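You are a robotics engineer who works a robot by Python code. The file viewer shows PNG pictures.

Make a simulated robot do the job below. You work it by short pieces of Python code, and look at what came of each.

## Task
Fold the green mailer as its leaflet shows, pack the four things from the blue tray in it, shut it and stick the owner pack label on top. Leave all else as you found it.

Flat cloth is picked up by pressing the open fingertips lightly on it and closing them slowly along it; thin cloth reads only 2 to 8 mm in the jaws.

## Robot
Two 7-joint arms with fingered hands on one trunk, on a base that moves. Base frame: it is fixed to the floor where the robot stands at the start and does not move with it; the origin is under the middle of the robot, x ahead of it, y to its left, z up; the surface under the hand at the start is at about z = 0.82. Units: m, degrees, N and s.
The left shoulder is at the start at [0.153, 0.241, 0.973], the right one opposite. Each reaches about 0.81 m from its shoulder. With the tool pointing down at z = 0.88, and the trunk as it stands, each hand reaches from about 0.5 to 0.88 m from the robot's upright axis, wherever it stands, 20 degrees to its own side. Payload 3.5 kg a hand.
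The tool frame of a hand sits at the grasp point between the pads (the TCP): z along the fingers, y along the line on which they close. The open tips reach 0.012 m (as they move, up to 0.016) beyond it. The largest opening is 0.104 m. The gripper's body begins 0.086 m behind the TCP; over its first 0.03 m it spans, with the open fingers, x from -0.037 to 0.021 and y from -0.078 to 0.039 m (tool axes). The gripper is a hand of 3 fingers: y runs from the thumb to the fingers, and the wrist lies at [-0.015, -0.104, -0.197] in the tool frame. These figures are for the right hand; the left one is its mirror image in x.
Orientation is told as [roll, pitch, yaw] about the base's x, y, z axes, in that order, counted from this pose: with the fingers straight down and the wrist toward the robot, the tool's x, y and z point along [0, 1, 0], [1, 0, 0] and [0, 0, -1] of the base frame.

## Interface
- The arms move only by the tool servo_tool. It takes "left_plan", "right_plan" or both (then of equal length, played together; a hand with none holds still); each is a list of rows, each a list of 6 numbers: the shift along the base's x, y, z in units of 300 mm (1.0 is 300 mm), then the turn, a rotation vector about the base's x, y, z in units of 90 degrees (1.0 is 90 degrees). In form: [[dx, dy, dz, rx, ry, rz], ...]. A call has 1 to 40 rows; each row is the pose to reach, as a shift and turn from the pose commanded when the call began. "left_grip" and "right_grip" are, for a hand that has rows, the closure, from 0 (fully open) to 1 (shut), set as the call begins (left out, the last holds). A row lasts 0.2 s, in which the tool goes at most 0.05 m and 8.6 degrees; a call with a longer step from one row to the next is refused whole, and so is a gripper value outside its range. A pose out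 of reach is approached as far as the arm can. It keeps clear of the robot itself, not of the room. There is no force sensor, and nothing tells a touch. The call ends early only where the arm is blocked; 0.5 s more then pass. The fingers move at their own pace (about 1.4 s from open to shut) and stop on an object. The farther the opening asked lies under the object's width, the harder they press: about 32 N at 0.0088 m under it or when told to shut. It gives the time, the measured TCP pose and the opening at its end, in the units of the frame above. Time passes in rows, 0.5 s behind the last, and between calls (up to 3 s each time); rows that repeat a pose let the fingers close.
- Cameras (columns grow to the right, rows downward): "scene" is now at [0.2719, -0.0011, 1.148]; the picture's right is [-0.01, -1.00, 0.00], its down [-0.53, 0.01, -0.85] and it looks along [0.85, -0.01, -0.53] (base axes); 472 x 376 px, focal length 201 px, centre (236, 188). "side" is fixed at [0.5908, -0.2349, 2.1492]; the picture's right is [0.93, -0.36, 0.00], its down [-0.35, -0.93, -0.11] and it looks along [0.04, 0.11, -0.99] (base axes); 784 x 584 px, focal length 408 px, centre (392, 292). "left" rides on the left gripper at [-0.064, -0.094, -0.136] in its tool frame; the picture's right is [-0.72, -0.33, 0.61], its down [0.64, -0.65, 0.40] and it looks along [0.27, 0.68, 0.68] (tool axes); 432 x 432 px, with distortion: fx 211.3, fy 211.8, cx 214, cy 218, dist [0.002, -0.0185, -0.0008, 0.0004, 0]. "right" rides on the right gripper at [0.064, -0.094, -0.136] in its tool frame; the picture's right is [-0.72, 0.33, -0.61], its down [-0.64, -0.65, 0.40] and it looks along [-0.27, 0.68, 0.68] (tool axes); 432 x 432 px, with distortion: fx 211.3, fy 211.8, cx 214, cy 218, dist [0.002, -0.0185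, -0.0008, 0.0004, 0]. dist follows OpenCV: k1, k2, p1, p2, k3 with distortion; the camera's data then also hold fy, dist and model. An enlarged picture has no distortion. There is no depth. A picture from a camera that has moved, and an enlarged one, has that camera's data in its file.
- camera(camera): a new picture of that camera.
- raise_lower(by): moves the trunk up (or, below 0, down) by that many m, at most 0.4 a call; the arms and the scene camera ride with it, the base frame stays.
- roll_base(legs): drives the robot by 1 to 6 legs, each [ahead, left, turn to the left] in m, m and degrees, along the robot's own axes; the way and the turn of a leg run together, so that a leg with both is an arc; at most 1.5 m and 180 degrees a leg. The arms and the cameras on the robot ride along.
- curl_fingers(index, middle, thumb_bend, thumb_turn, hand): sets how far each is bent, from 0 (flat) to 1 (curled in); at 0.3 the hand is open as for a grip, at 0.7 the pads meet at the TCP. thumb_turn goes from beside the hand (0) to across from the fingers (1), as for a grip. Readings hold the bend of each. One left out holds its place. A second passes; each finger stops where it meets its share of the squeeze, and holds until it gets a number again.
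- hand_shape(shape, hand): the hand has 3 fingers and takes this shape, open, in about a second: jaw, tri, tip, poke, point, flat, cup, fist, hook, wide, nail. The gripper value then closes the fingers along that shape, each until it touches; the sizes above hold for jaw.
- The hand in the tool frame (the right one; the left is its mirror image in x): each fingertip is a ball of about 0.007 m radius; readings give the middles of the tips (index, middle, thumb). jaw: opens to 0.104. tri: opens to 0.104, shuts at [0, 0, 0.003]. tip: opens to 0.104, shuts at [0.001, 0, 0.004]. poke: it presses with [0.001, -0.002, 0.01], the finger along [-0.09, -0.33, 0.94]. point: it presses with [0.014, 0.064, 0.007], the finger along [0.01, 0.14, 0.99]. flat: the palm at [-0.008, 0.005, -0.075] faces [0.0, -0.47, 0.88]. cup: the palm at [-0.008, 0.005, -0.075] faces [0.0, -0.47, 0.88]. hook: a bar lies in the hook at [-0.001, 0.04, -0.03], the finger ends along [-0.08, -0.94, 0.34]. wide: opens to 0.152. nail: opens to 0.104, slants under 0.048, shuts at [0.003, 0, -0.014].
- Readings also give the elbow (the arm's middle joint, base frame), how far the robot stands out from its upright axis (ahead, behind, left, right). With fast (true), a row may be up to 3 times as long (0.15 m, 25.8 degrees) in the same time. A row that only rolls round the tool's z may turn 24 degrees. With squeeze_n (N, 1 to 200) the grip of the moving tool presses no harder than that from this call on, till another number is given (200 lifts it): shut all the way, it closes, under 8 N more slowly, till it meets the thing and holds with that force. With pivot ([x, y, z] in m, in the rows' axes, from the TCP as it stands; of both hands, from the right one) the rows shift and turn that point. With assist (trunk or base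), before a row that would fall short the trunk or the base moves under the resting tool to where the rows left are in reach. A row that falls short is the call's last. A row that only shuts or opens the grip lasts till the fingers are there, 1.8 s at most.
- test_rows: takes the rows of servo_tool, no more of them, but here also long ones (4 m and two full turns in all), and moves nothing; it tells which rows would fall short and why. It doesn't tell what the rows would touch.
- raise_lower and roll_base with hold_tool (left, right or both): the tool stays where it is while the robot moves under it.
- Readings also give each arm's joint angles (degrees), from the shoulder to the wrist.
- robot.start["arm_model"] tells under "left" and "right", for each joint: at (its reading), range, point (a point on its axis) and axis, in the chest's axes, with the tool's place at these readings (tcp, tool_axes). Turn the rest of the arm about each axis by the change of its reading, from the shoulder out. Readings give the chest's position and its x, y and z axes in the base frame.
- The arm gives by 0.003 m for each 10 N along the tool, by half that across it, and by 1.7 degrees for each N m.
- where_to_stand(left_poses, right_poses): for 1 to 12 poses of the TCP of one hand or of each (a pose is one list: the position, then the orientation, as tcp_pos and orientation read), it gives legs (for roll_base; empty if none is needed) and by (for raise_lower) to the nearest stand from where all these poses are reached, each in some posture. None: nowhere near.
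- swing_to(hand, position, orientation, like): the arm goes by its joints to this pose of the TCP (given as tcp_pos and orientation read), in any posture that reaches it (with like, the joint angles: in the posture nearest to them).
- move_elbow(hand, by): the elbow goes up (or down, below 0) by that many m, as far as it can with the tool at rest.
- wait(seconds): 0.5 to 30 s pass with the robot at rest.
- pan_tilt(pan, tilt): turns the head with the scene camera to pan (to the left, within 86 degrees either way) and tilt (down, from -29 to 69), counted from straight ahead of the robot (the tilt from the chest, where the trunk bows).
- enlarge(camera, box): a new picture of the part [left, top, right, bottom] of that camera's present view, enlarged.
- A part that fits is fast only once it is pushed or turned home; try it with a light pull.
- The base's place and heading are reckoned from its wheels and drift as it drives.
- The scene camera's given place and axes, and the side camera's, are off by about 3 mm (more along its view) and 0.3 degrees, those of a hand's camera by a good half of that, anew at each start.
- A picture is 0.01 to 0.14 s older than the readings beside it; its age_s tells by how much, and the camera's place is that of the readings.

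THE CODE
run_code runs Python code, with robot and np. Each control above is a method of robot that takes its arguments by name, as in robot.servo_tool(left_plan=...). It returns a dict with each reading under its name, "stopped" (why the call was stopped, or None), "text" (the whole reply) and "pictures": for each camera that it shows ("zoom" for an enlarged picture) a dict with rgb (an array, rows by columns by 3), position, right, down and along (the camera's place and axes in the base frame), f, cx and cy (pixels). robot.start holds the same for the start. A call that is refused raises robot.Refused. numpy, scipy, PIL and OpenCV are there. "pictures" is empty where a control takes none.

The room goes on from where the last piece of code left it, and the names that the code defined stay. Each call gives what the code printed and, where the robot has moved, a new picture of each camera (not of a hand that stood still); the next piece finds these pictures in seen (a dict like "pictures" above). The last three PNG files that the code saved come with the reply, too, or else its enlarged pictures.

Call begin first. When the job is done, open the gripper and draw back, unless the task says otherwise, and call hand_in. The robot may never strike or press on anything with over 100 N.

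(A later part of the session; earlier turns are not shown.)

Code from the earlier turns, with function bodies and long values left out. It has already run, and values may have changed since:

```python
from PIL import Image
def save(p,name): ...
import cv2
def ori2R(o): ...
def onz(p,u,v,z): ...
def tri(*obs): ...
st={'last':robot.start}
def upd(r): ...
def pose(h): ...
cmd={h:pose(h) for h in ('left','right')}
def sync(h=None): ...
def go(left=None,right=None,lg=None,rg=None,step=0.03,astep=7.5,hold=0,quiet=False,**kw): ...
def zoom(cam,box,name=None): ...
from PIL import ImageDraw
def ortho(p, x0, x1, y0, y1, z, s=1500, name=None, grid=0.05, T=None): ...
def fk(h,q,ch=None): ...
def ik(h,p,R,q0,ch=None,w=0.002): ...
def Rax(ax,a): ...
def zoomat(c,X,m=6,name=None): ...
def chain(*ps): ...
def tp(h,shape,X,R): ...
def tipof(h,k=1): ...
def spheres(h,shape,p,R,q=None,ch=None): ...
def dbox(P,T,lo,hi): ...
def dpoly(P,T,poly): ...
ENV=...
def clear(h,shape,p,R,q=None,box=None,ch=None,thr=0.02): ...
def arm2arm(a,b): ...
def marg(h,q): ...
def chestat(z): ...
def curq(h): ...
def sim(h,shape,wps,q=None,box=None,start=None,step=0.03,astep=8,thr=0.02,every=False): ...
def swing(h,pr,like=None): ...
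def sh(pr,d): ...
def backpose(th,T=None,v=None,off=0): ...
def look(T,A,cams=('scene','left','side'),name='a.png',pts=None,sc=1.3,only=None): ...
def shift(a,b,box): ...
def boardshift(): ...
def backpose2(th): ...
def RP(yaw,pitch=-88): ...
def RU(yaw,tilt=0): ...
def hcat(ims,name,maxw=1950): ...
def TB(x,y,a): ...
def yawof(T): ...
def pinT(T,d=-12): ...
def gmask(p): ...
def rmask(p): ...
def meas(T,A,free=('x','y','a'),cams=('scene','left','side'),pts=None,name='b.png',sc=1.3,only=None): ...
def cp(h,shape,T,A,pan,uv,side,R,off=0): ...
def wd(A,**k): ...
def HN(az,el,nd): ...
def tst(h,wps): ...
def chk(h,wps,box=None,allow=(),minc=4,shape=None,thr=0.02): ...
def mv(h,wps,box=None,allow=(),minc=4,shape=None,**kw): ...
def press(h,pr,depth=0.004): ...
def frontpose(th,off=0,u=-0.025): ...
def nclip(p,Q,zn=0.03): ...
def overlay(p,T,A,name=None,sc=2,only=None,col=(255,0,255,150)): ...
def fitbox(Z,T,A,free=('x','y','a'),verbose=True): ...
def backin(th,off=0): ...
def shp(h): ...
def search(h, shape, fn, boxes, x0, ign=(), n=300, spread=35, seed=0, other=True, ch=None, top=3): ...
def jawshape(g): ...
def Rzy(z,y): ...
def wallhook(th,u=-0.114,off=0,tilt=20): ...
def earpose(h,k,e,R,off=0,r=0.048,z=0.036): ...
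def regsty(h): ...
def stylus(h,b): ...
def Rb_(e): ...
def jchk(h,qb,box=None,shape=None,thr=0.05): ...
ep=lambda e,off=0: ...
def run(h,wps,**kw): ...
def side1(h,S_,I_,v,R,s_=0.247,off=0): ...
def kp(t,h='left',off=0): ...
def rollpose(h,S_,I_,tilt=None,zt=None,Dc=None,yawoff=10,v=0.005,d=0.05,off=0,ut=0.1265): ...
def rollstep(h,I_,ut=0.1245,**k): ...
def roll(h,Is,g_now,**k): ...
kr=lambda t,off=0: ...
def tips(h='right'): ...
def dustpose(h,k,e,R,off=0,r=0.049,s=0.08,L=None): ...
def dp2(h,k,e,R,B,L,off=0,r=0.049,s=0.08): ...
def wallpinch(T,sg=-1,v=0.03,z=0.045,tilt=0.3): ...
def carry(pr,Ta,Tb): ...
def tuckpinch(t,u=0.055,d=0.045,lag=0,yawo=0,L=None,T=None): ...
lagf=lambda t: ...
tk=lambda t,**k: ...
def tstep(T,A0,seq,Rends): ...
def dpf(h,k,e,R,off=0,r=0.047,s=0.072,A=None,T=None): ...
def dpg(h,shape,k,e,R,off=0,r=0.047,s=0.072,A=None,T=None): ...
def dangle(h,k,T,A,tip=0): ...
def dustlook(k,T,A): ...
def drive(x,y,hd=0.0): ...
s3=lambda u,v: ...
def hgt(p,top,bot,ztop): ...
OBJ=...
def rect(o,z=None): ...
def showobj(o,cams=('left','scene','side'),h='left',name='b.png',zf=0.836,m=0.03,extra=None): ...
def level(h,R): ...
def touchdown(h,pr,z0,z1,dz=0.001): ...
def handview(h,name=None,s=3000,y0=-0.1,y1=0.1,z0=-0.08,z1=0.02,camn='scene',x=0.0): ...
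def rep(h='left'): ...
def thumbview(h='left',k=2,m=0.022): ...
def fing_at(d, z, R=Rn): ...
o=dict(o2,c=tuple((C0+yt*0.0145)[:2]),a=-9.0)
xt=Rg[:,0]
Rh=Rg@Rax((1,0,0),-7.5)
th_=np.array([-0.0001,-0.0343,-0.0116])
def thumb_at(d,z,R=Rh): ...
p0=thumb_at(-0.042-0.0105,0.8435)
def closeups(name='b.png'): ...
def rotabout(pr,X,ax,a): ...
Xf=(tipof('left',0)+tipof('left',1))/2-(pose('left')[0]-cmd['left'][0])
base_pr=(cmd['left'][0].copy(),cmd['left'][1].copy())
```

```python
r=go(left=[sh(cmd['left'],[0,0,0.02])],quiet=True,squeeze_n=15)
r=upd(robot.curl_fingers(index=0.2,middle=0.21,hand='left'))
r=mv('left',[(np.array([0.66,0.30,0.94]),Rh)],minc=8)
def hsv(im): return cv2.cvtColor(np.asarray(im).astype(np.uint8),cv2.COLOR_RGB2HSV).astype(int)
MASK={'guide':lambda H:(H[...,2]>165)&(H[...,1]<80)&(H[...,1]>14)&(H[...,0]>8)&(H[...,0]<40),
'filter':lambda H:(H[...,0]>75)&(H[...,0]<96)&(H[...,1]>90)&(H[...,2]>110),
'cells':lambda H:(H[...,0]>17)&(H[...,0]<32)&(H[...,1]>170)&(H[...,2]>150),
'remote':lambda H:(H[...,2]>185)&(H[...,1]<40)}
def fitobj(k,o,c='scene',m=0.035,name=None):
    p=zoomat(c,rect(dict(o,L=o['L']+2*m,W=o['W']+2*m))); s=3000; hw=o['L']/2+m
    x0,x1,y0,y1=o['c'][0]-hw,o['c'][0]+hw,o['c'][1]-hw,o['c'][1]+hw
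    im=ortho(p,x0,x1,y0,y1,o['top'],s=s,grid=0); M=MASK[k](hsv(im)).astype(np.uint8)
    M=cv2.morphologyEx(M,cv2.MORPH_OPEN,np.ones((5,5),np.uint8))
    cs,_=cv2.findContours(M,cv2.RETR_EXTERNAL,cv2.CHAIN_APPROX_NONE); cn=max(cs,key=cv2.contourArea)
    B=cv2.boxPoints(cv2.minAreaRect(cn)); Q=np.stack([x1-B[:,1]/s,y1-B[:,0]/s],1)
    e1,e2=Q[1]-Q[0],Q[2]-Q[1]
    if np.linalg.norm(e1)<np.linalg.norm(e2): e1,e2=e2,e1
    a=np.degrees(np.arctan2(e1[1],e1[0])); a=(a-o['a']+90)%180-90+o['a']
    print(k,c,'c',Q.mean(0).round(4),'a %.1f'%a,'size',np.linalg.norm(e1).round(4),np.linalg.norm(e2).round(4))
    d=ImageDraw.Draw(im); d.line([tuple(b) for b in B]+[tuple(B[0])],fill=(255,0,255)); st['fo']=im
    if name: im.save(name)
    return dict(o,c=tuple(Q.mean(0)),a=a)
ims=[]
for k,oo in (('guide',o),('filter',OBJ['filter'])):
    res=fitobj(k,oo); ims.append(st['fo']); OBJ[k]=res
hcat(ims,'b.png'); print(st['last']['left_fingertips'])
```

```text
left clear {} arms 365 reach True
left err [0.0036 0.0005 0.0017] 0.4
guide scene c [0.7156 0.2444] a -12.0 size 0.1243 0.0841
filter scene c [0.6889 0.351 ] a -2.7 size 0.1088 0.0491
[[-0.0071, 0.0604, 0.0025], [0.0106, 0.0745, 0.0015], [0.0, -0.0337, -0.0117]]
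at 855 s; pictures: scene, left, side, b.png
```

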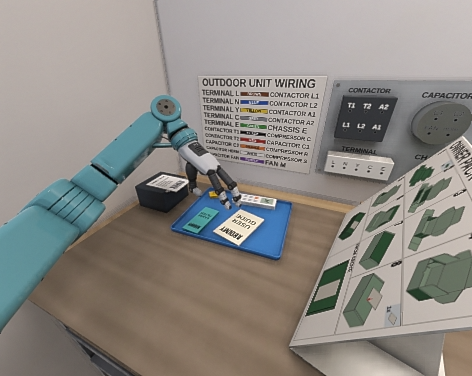

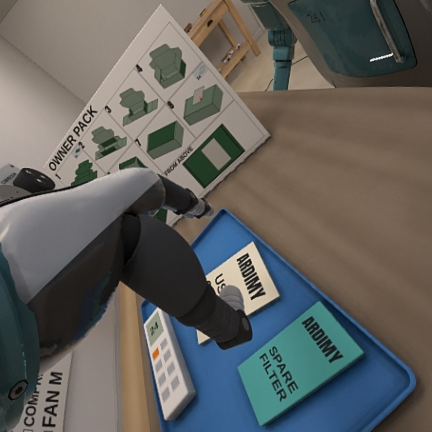

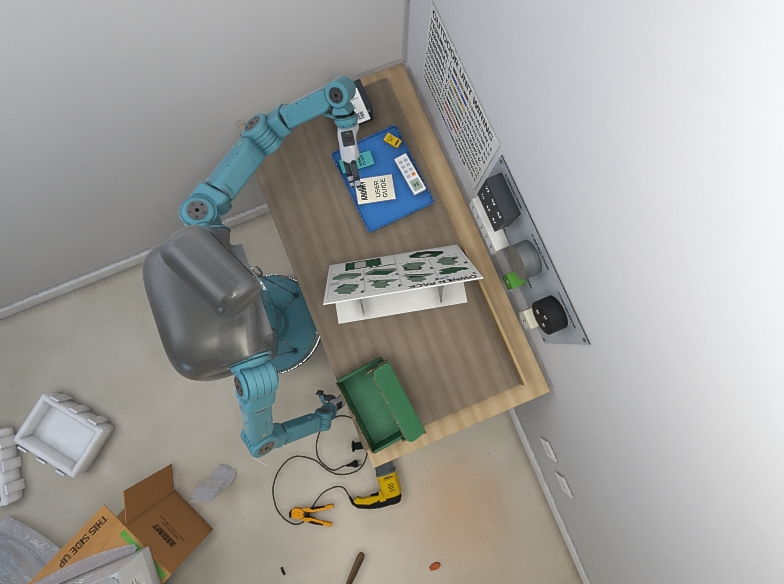

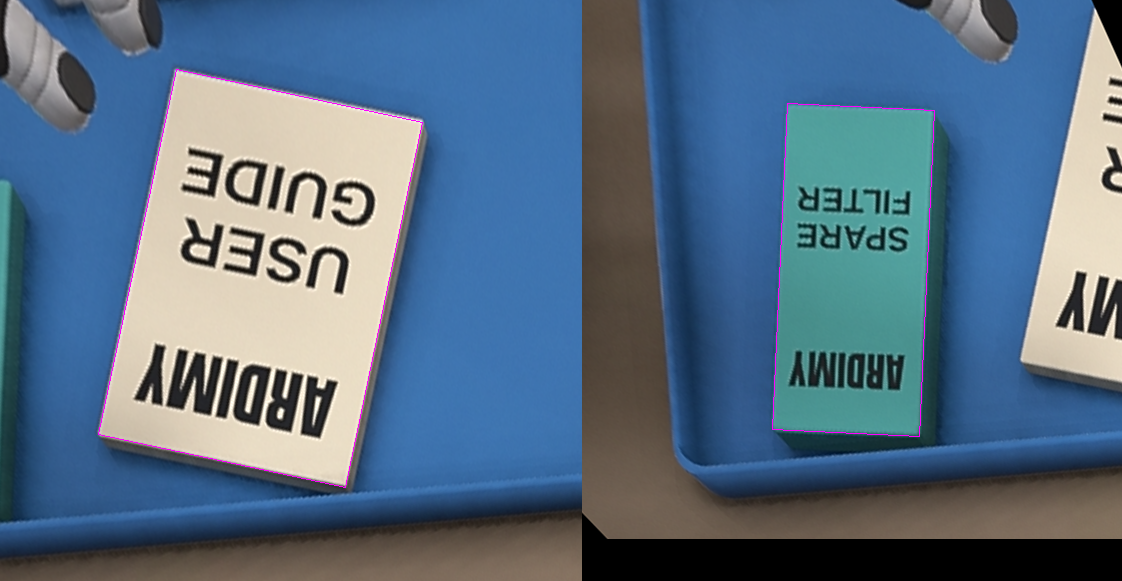

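```python
r=upd(robot.curl_fingers(index=0.2,middle=0.21,hand='left')); print(r['left_fingertips'])
o=OBJ['guide']; o['top']=0.8415
Rg=ori2R([0,0,o['a']-90]); yt=Rg[:,1]; xt=Rg[:,0]; C0=np.array([*o['c'],0]); Rh=Rg@Rax((1,0,0),-8.0)
def thumb_at(d,z,R=None,dx=0.0): R=Rh if R is None else R; return (C0+yt*d+xt*dx+[0,0,z]-R@th_,R)
p1=thumb_at(-0.0515,0.8465,dx=-0.002)
r=mv('left',[sh(p1,[0,0,0.03])],minc=8)
r=mv('left',[p1],step=0.01,allow=('board','table','filter'),hold=1); rep()
r=go(left=[thumb_at(-0.046,0.8445,dx=-0.002),thumb_at(-0.045,0.8425,dx=-0.002)],step=0.003,hold=1,quiet=True,squeeze_n=7); rep()
for b in (0.28,0.37):
    r=upd(robot.curl_fingers(index=b,middle=b,hand='left')); rep()
closeups()
```

```text
[[-0.0071, 0.0604, 0.0025], [0.0106, 0.0745, 0.0015], [0.0, -0.0337, -0.0117]]
left clear {} arms 365 reach True
left clear {'filter': 0, 'board': 7} arms 365 reach True
left err [ 0.0028 -0.      0.0003] 0.3
w 0.0811 err [ 0.0028 -0.      0.0003] tips [[0.6996, 0.2028, 0.8467], [0.7147, 0.1858, 0.8492], [0.7272, 0.2945, 0.8469]] [0.28, 0.21, 0.38, 1.0]
left err [ 0.0021 -0.0005  0.0021] 0.3
w 0.0812 err [ 0.0021 -0.0005  0.0021] tips [[0.6987, 0.1961, 0.8436], [0.7127, 0.179, 0.847], [0.7257, 0.2886, 0.8448]] [0.28, 0.21, 0.38, 1.0]
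w 0.0813 err [ 0.0024 -0.0009  0.002 ] tips [[0.6982, 0.1961, 0.8441], [0.7152, 0.1888, 0.8438], [0.726, 0.2882, 0.8447]] [0.28, 0.27, 0.38, 1.0]
w 0.0799 err [0.0026 0.     0.0022] tips [[0.699, 0.1986, 0.8454], [0.7163, 0.1925, 0.8433], [0.7262, 0.2891, 0.8446]] [0.31, 0.29, 0.38, 1.0]
at 861 s; pictures: scene, left, side, b.png
```

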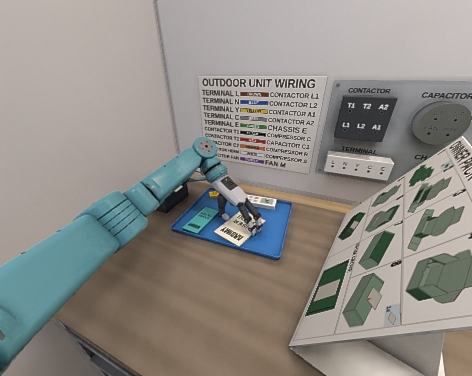

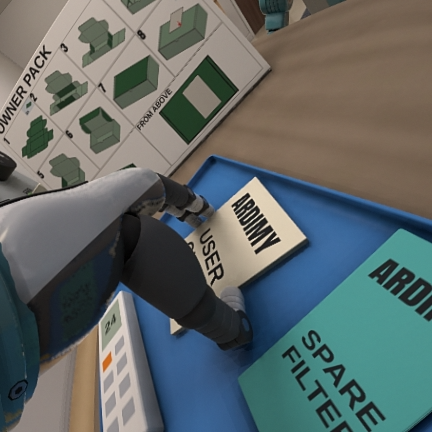

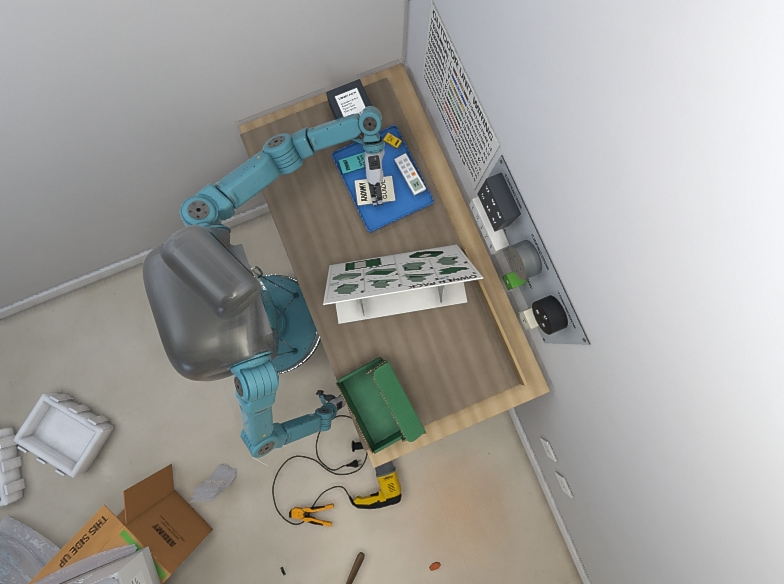

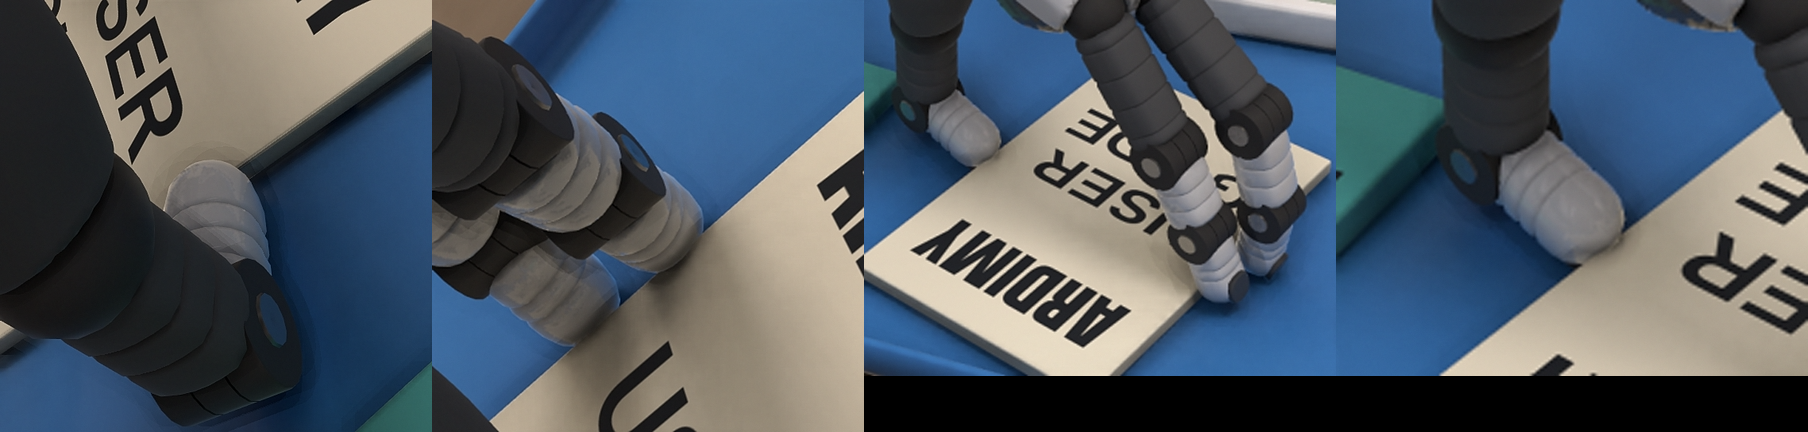

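```python
Xf=(tipof('left',0)+tipof('left',1))/2-(pose('left')[0]-cmd['left'][0]); base_pr=(cmd['left'][0].copy(),cmd['left'][1].copy())
r=go(left=[rotabout(base_pr,Xf,xt,-1.0)],hold=1,quiet=True); rep()
Xa=(tipof('left',0)+tipof('left',1))/2
Dv=np.array([0.709,0.2935,Xa[2]])-Xa; print(Dv)
def slide(a,f,dz=0.001):
    p=rotabout(base_pr,Xf,xt,a); p=rotabout(p,Xf,(0,0,1),9.3*f); return sh(p,Dv*f+[0,0,dz])
w=[slide(5,0,0),slide(10,0,0.0005),slide(13,0.08),slide(15,0.25),slide(17,0.45),slide(19,0.65),slide(21,0.85),slide(22,1.0)]
chk('left',w,allow=('board','table','filter'),minc=5)
r=go(left=w,step=0.03,quiet=True); rep()
closeups()
```

```text
left err [0.0023 0.0005 0.003 ] 0.3
w 0.0798 err [0.0023 0.0005 0.003 ] tips [[0.6988, 0.199, 0.8458], [0.7161, 0.193, 0.8437], [0.7259, 0.2896, 0.8441]] [0.31, 0.29, 0.38, 1.0]
[0.0016 0.0975 0.    ]
left clear {'table': 15, 'board': 1, 'filter': 6} arms 365 reach True
left err [ 0.0021 -0.0015  0.0024] 0.9
w 0.0728 err [ 0.0021 -0.0015  0.0024] tips [[0.6997, 0.2998, 0.8447], [0.718, 0.2906, 0.844], [0.7114, 0.3794, 0.881]] [0.34, 0.29, 0.38, 1.0]
at 864 s; pictures: scene, left, side, b.png
```

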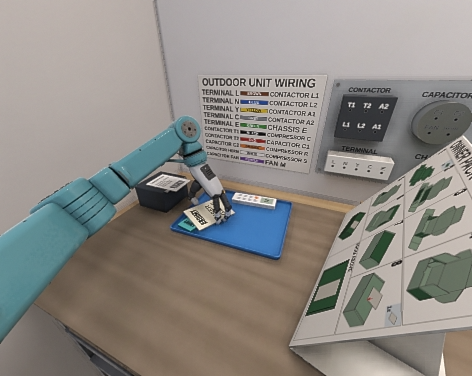

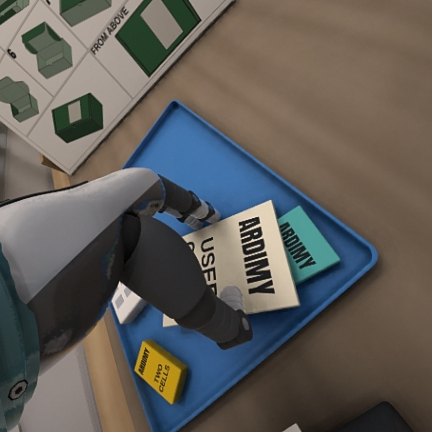

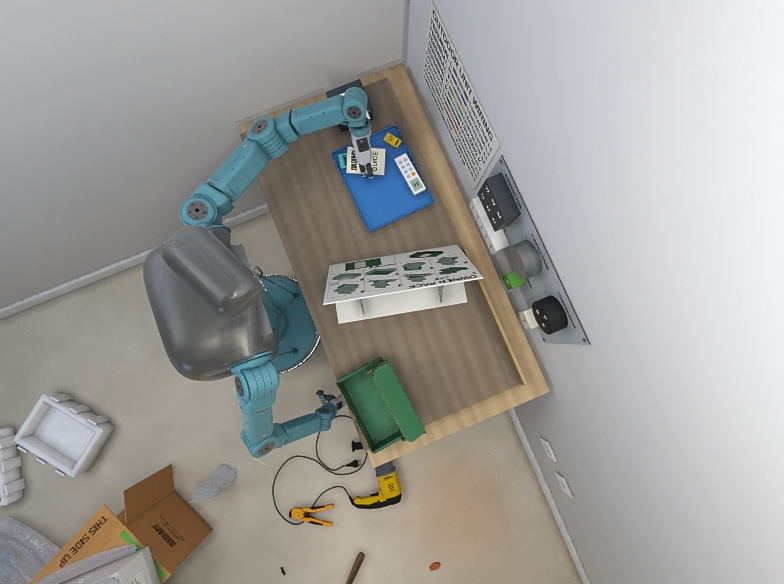

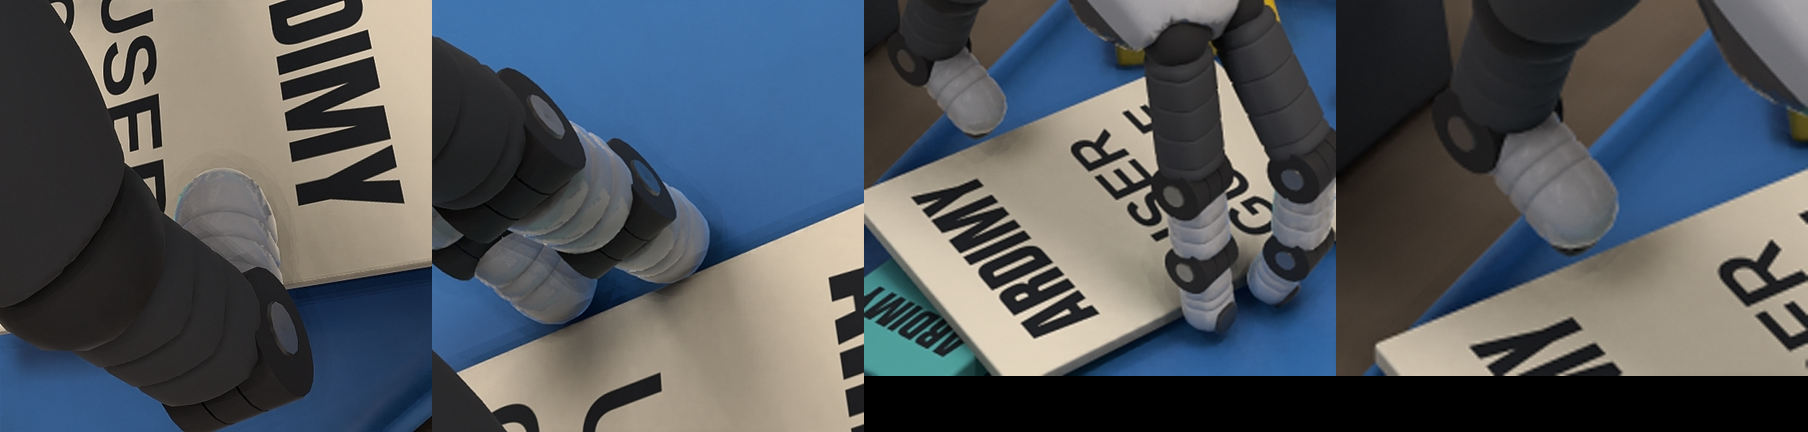

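```python
r=go(left=[sh(cmd['left'],[0,-0.012,0.008]),sh(cmd['left'],[0,-0.02,0.04])],step=0.012,quiet=True)
r=mv('left',[(np.array([0.66,0.19,0.95]),ori2R([0,0,-90]))],minc=8)
r=upd(robot.hand_shape(shape='jaw',hand='left')); sync('left')
ar=np.array([[0.62,0.27,0.835],[0.62,0.43,0.835],[0.81,0.43,0.87],[0.81,0.25,0.87]])
Zt={c:zoomat(c,ar) for c in ('scene','left','side')}
Image.fromarray(np.asarray(Zt['scene']['rgb']).astype(np.uint8)).resize((1416,1128),Image.BICUBIC).save('t_scene.png')
Image.fromarray(np.asarray(Zt['left']['rgb']).astype(np.uint8)).resize((1296,1296),Image.BICUBIC).save('t_left.png')
save(Zt['side'],'t_side.png')
```

```text
left clear {} arms 365 reach True
left err [ 0.003  -0.0016 -0.0013] 0.4
at 868 s; pictures: scene, left, side, t_scene.png, t_left.png, t_side.png
```

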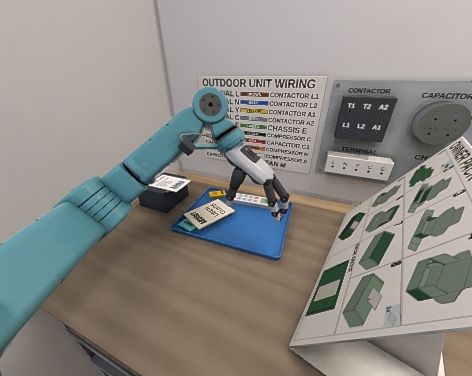

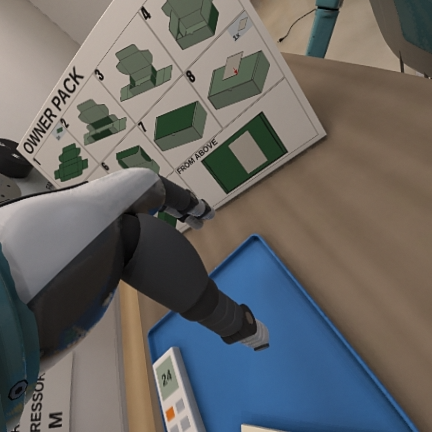

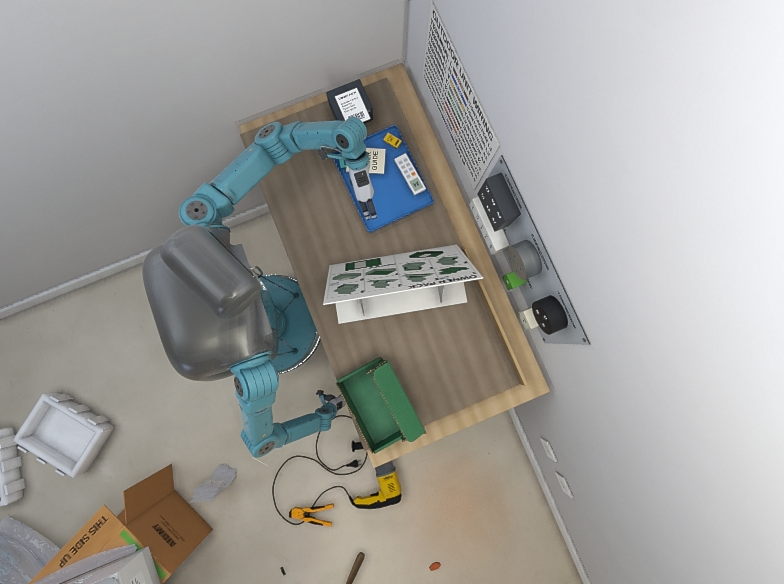

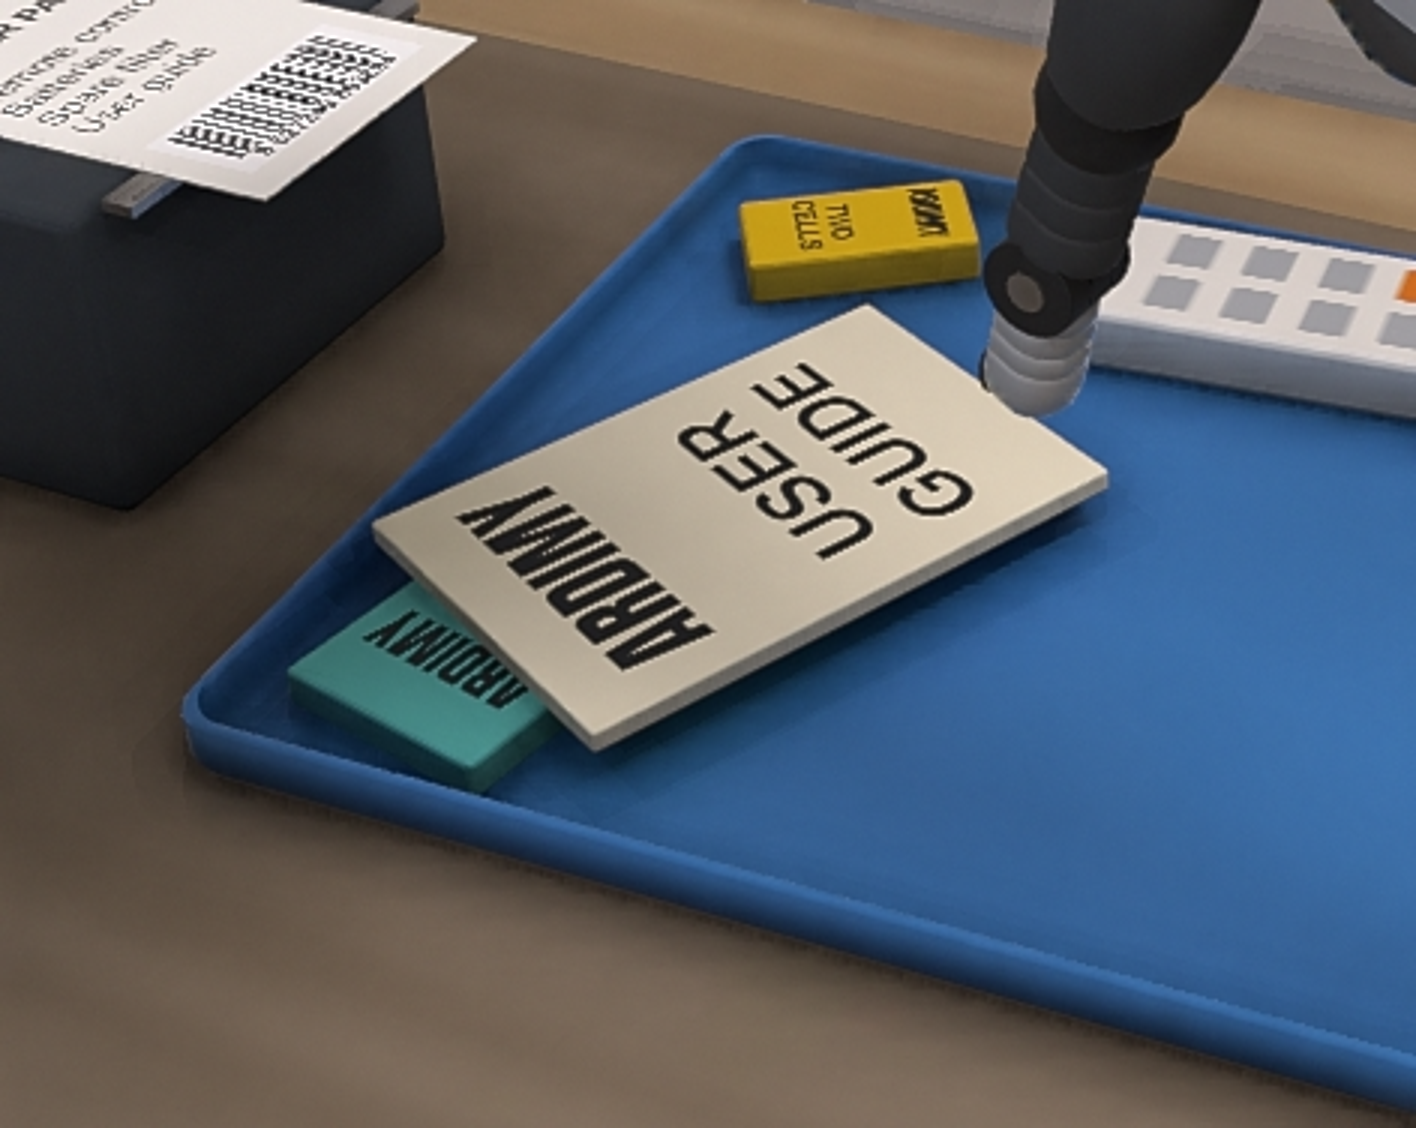

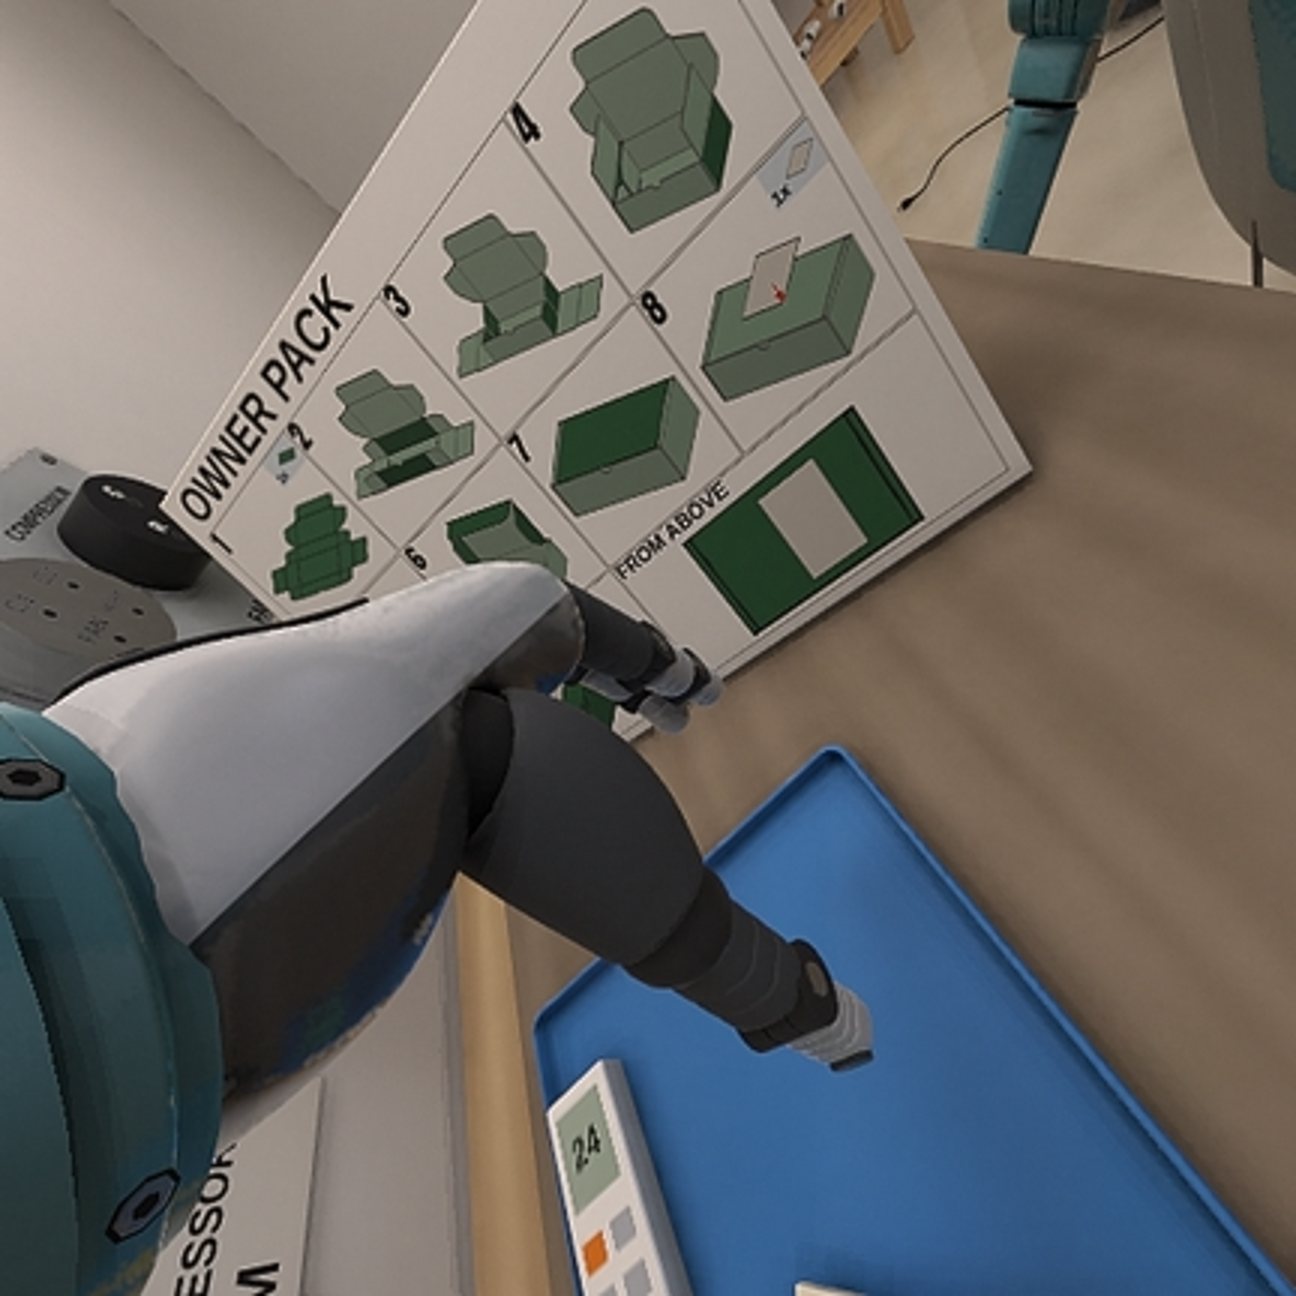

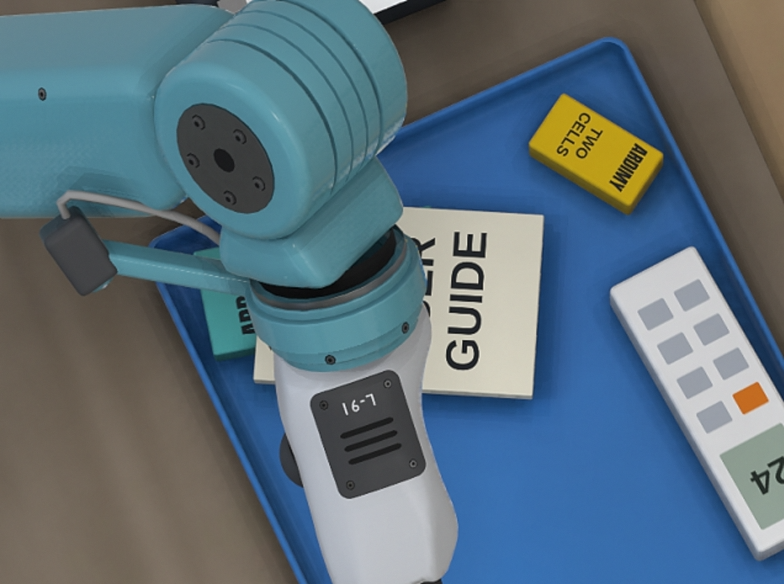

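```python
for n,a,c in [('far-left',(867,304),(544,215)),('far-right',(1108,471),(534,396)),('near-right',(597,736),(254,379))]:
    print(n,tri((Zt['scene'],*s3(*a)),(Zt['side'],*c)))
for z in (0.85,0.852):
    print(z,[onz(Zt['scene'],*s3(*a),z).round(4).tolist() for a in [(867,304),(1108,471),(597,736),(372,523)]])
print('filter',[onz(Zt['scene'],*s3(*a),0.8465).round(4).tolist() for a in [(290,668),(468,768),(545,708),(413,582)]])
OBJ['guide']=fitobj('guide',dict(o,c=(0.72,0.34),a=-25,top=0.852),name='b.png')
```

```text
far-left (array([0.7947, 0.3595, 0.8508]), [0.0012, 0.0012])
far-right (array([0.7602, 0.2819, 0.8511]), [0.0007, 0.0007])
near-right (array([0.6461, 0.3325, 0.8518]), [0.0018, 0.0018])
0.85 [[0.7954, 0.3587, 0.85], [0.7613, 0.2817, 0.85], [0.6477, 0.3317, 0.85], [0.6818, 0.4095, 0.85]]
0.852 [[0.7928, 0.3571, 0.852], [0.7589, 0.2806, 0.852], [0.6459, 0.3303, 0.852], [0.6798, 0.4076, 0.852]]
filter [[0.642, 0.3985, 0.8465], [0.6335, 0.3508, 0.8465], [0.6532, 0.3476, 0.8465], [0.6733, 0.3933, 0.8465]]
guide scene c [0.7194 0.344 ] a -24.2 size 0.1236 0.0839
at 868 s; pictures: b.png
```

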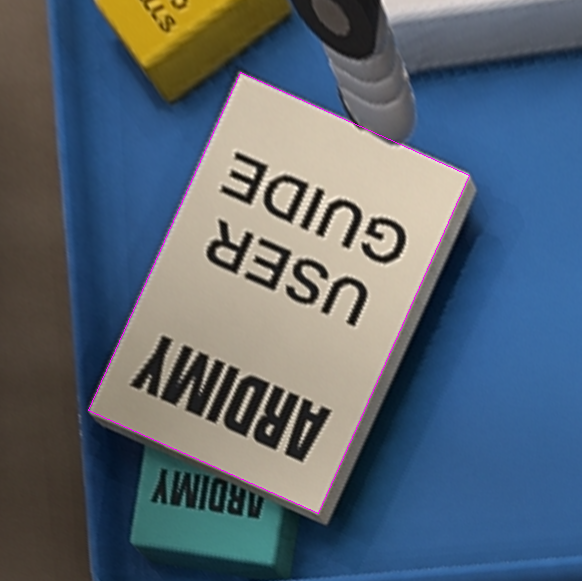

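```python
o=OBJ['guide']=dict(OBJ['guide'],c=(0.7203,0.3447),top=0.851); ENV.pop('filter',None)
for yw in (-114,-108,-102,66):
    R=ori2R([0,0,yw]); p=np.array([*o['c'],0.849]); q,e=ik('left',p,R,curq('left'))
    print(round(yw),q.round(0),round(e,2),fk('left',q)[2][3].round(2),clear('left','jaw',p,R,q,thr=0.05),tst('left',[(p+[0,0,0.06],R),(p,R)]))
```

```text
left hand would fall short: row 6 (row 6: joint 6 at its end (1 is at the shoulder); short by 0.006 m and 1.0 degrees; another posture of the arm reaches the last pose; with assist the robot looks for a place from which the rows are in reach)
-114 [ 106.   22.  -66.   13.   99. -113. -116.] 0.1 [0.51 0.36 1.04] {'table': 20, 'board': 6, 'label': 47} False
-108 [ 101.   28.  -54.   28.   95. -111. -103.] 0.01 [0.49 0.39 1.02] {'table': 20, 'board': 6, 'label': 46} True
-102 [  98.   32.  -52.   37.   96. -107.  -93.] 0.0 [0.48 0.41 1.  ] {'table': 20, 'board': 6, 'label': 45} True
66 [  99.   40.  -74.   91.   47. -113.  104.] 0.0 [0.46 0.44 1.  ] {'table': 20, 'board': 6, 'label': 28} True
at 868 s; pictures: scene, side
```

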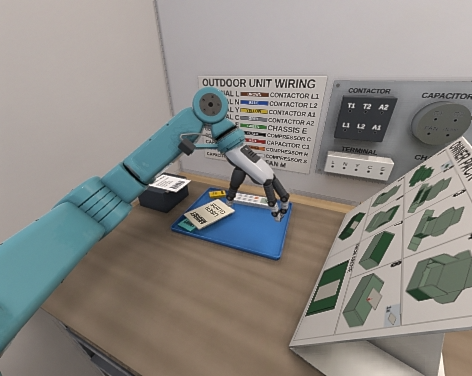

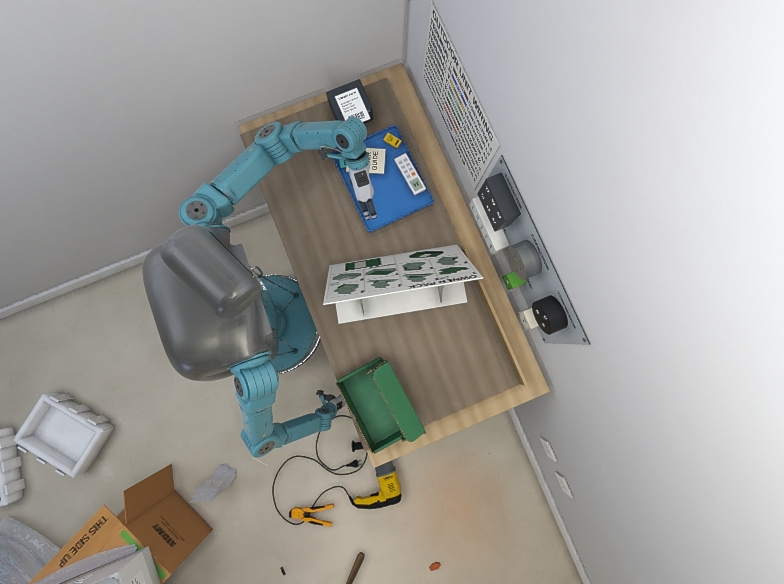

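```python
Rq=ori2R([-4,0,-109.5]); Rq=level('left',Rq)
pg=(np.array([o['c'][0]-0.002,o['c'][1],0.8485]),Rq)
r=mv('left',[(np.array([0.70,0.31,0.915]),Rq),sh(pg,[0,0,0.035])],lg=0.04,minc=10,hold=1,squeeze_n=10); rep()
e=pose('left')[0]-cmd['left'][0]; pg=sh(pg,-e*[1,1,0])
r=mv('left',[pg],step=0.008,allow=('board','table'),hold=1); rep()
showobj(o,name='a.png')
r=go(left=[pg],lg=0.33,hold=4,squeeze_n=12,quiet=True); rep()
r=go(left=[sh(pg,[0,0,0.02])],step=0.006,hold=1,quiet=True); rep()
closeups()
```

```text
left hand would fall short: row 7 (row 7: joint 6 at its end (1 is at the shoulder); short by 0.012 m and 0.0 degrees; the last pose is in reach with the trunk moved by -0.05 m; with assist the robot looks for a place from which the rows are in reach)
left clear {} arms 365 reach False
Traceback (most recent call last):
  File "code176", line 3, in <module>
    r=mv('left',[(np.array([0.70,0.31,0.915]),Rq),sh(pg,[0,0,0.035])],lg=0.04,minc=10,hold=1,squeeze_n=10); rep()
  File "code52", line 19, in mv
    chk(h,wps,box,allow,minc,shape); kw.setdefault('quiet',True); return go(**{h:wps},**kw)
    ~~~^^^^^^^^^^^^^^^^^^^^^^^^^^^^
  File "code52", line 17, in chk
    if bad or not ok or aa<3: raise RuntimeError('check failed %s'%bad)
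                              ^^^^^^^^^^^^^^^^^^^^^^^^^^^^^^^^^^^^^^^^^
RuntimeError: check failed {}
at 868 s; pictures: scene, side
```

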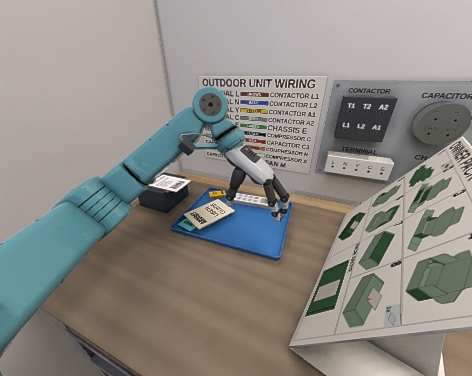

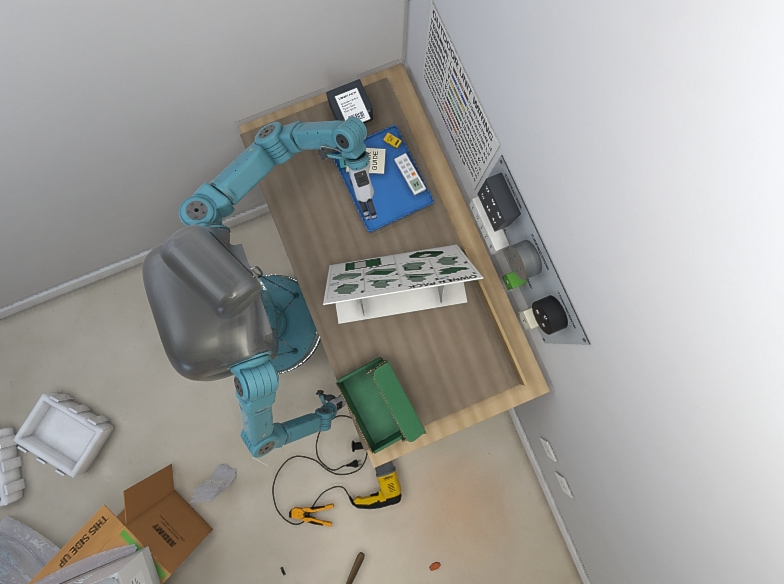

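```python
Rq=ori2R([5,0,-110]); Rq=level('left',Rq); print(Rq[:,2])
pg=(np.array([o['c'][0]-0.002,o['c'][1],0.8485]),Rq)
r=mv('left',[(np.array([0.70,0.31,0.915]),Rq),sh(pg,[0,0,0.035])],lg=0.04,minc=10,hold=1,squeeze_n=10); rep()
e=pose('left')[0]-cmd['left'][0]; pg=sh(pg,-e*[1,1,0])
r=mv('left',[pg],step=0.008,allow=('board','table'),hold=1); rep()
showobj(o,name='a.png')
r=go(left=[pg],lg=0.33,hold=4,squeeze_n=12,quiet=True); rep()
r=go(left=[sh(pg,[0,0,0.02])],step=0.006,hold=1,quiet=True); rep()
closeups()
```

```text
[ 0.077  -0.0431 -0.9961]
left clear {} arms 365 reach True
left err [-0.0006  0.0033  0.0006] 0.3
w 0.0950 err [-0.0006  0.0033  0.0006] tips [[0.6926, 0.2963, 0.8815], [0.7082, 0.2896, 0.8824], [0.7376, 0.4015, 0.8811]] [0.31, 0.31, 0.35, 0.97]
left clear {'board': 6} arms 365 reach True
left err [-0.0023  0.0018 -0.0004] 0.1
w 0.0950 err [-0.0023  0.0018 -0.0004] tips [[0.6916, 0.2915, 0.8453], [0.7072, 0.2847, 0.8462], [0.7365, 0.3967, 0.8453]] [0.31, 0.31, 0.35, 0.97]
scaled 0.9959141981613892
left err [-0.0022  0.0018 -0.0001] 0.1
w 0.0801 err [-0.0022  0.0018 -0.0001] tips [[0.6946, 0.3005, 0.8443], [0.7097, 0.292, 0.8465], [0.7328, 0.3861, 0.8448]] [0.38, 0.37, 0.41, 0.98]
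w 0.0801 err [-0.0007  0.0016  0.0012] tips [[0.6961, 0.3003, 0.8656], [0.7112, 0.2918, 0.8678], [0.7343, 0.3859, 0.8661]] [0.38, 0.37, 0.41, 0.98]
at 874 s; pictures: scene, left, side, a.png, b.png
```

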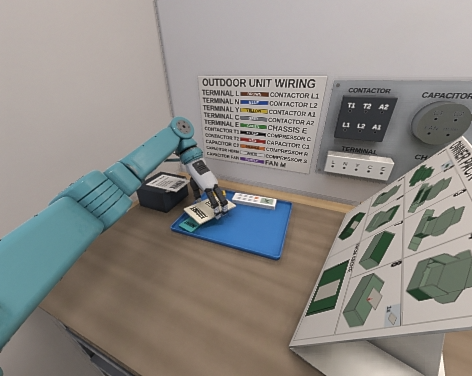

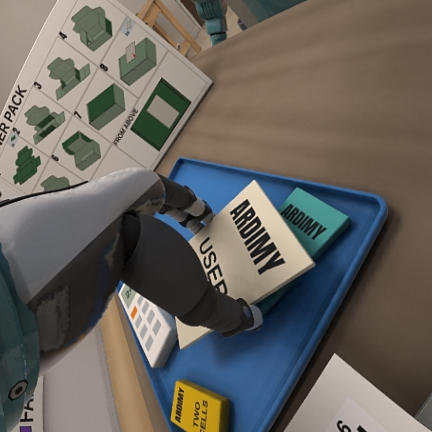

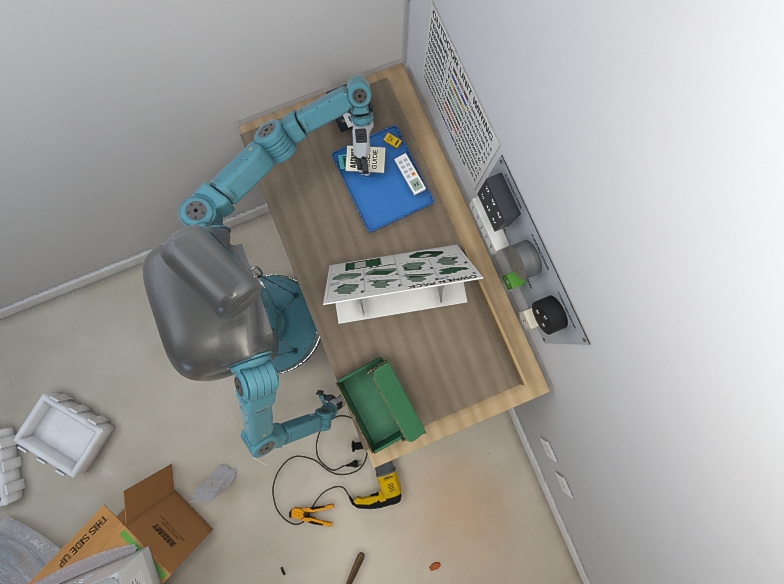

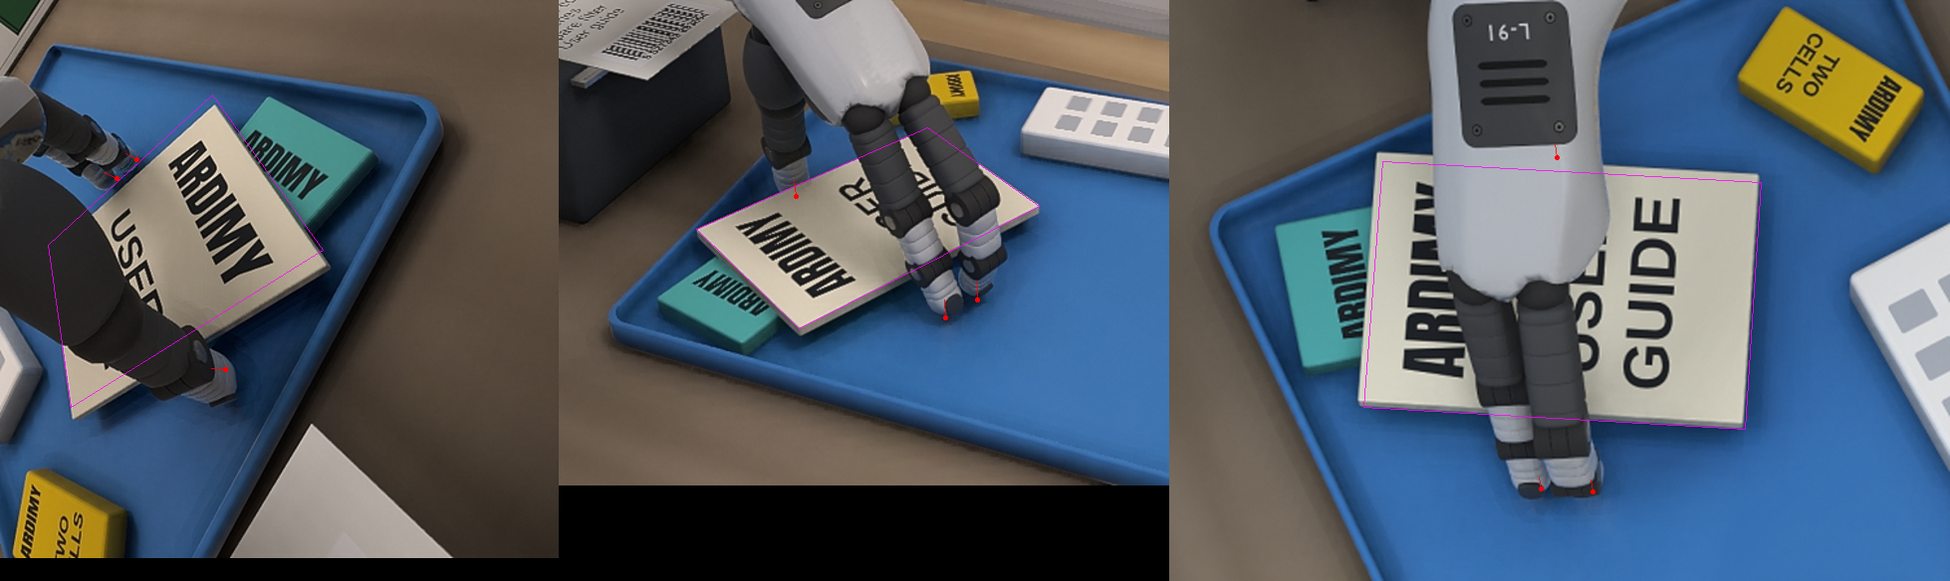

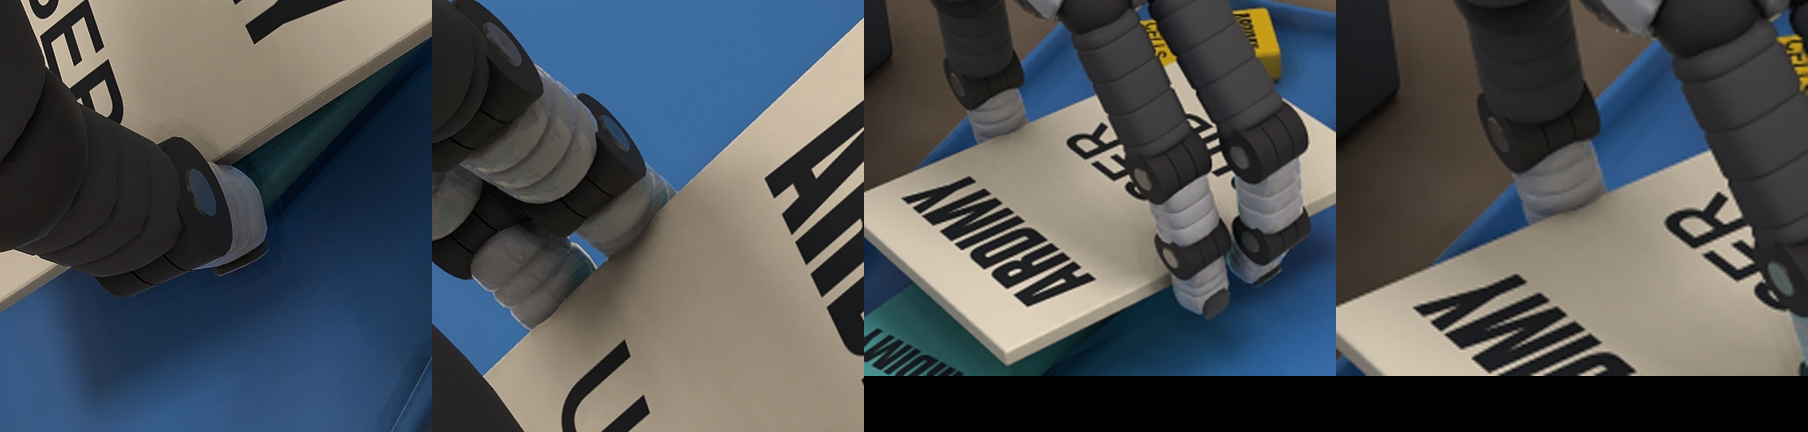

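```python
def grabpic(): return np.asarray(zoom('left',[150,150,370,370])['rgb']).astype(np.uint8)
im0=grabpic()
r=mv('left',[sh(cmd['left'],[0,-0.02,0.03]),(np.array([0.70,0.25,0.92]),ori2R([3,0,-70])),(np.array([0.68,0.22,0.92]),ori2R([3,0,0]))],minc=10,astep=6); rep()
r=upd(robot.wait(seconds=8)); rep()
im1=grabpic()
Image.fromarray(np.concatenate([im0,im1,(im0//2+im1//2)],1)).save('b.png')
Zh={c:zoomat(c,pose('left')[0]+np.array([[a,b,0] for a in (-0.07,0.07) for b in (-0.08,0.08)])) for c in ('scene','left')}
hcat([Image.fromarray(np.asarray(Zh[c]['rgb']).astype(np.uint8)).resize((Zh[c]['rgb'].shape[1]*2,Zh[c]['rgb'].shape[0]*2),Image.BICUBIC) for c in Zh],'c.png')
print(r['left_elbow'],r['stands out'])
```

```text
left clear {} arms 365 reach True
left err [-0.0005  0.0022  0.0014] 0.5
w 0.0800 err [-0.0005  0.0022  0.0014] tips [[0.7272, 0.216, 0.9171], [0.7298, 0.233, 0.9184], [0.6336, 0.2224, 0.9182]] [0.38, 0.37, 0.41, 0.98]
w 0.0797 err [-0.0005  0.0022  0.0015] tips [[0.7271, 0.2158, 0.9173], [0.7295, 0.234, 0.9185], [0.6336, 0.2226, 0.9182]] [0.38, 0.37, 0.41, 0.99]
[0.4568, 0.454, 1.0033] [0.664, 0.24, 0.495, 0.508]
at 886 s; pictures: scene, left, side, b.png, c.png
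```

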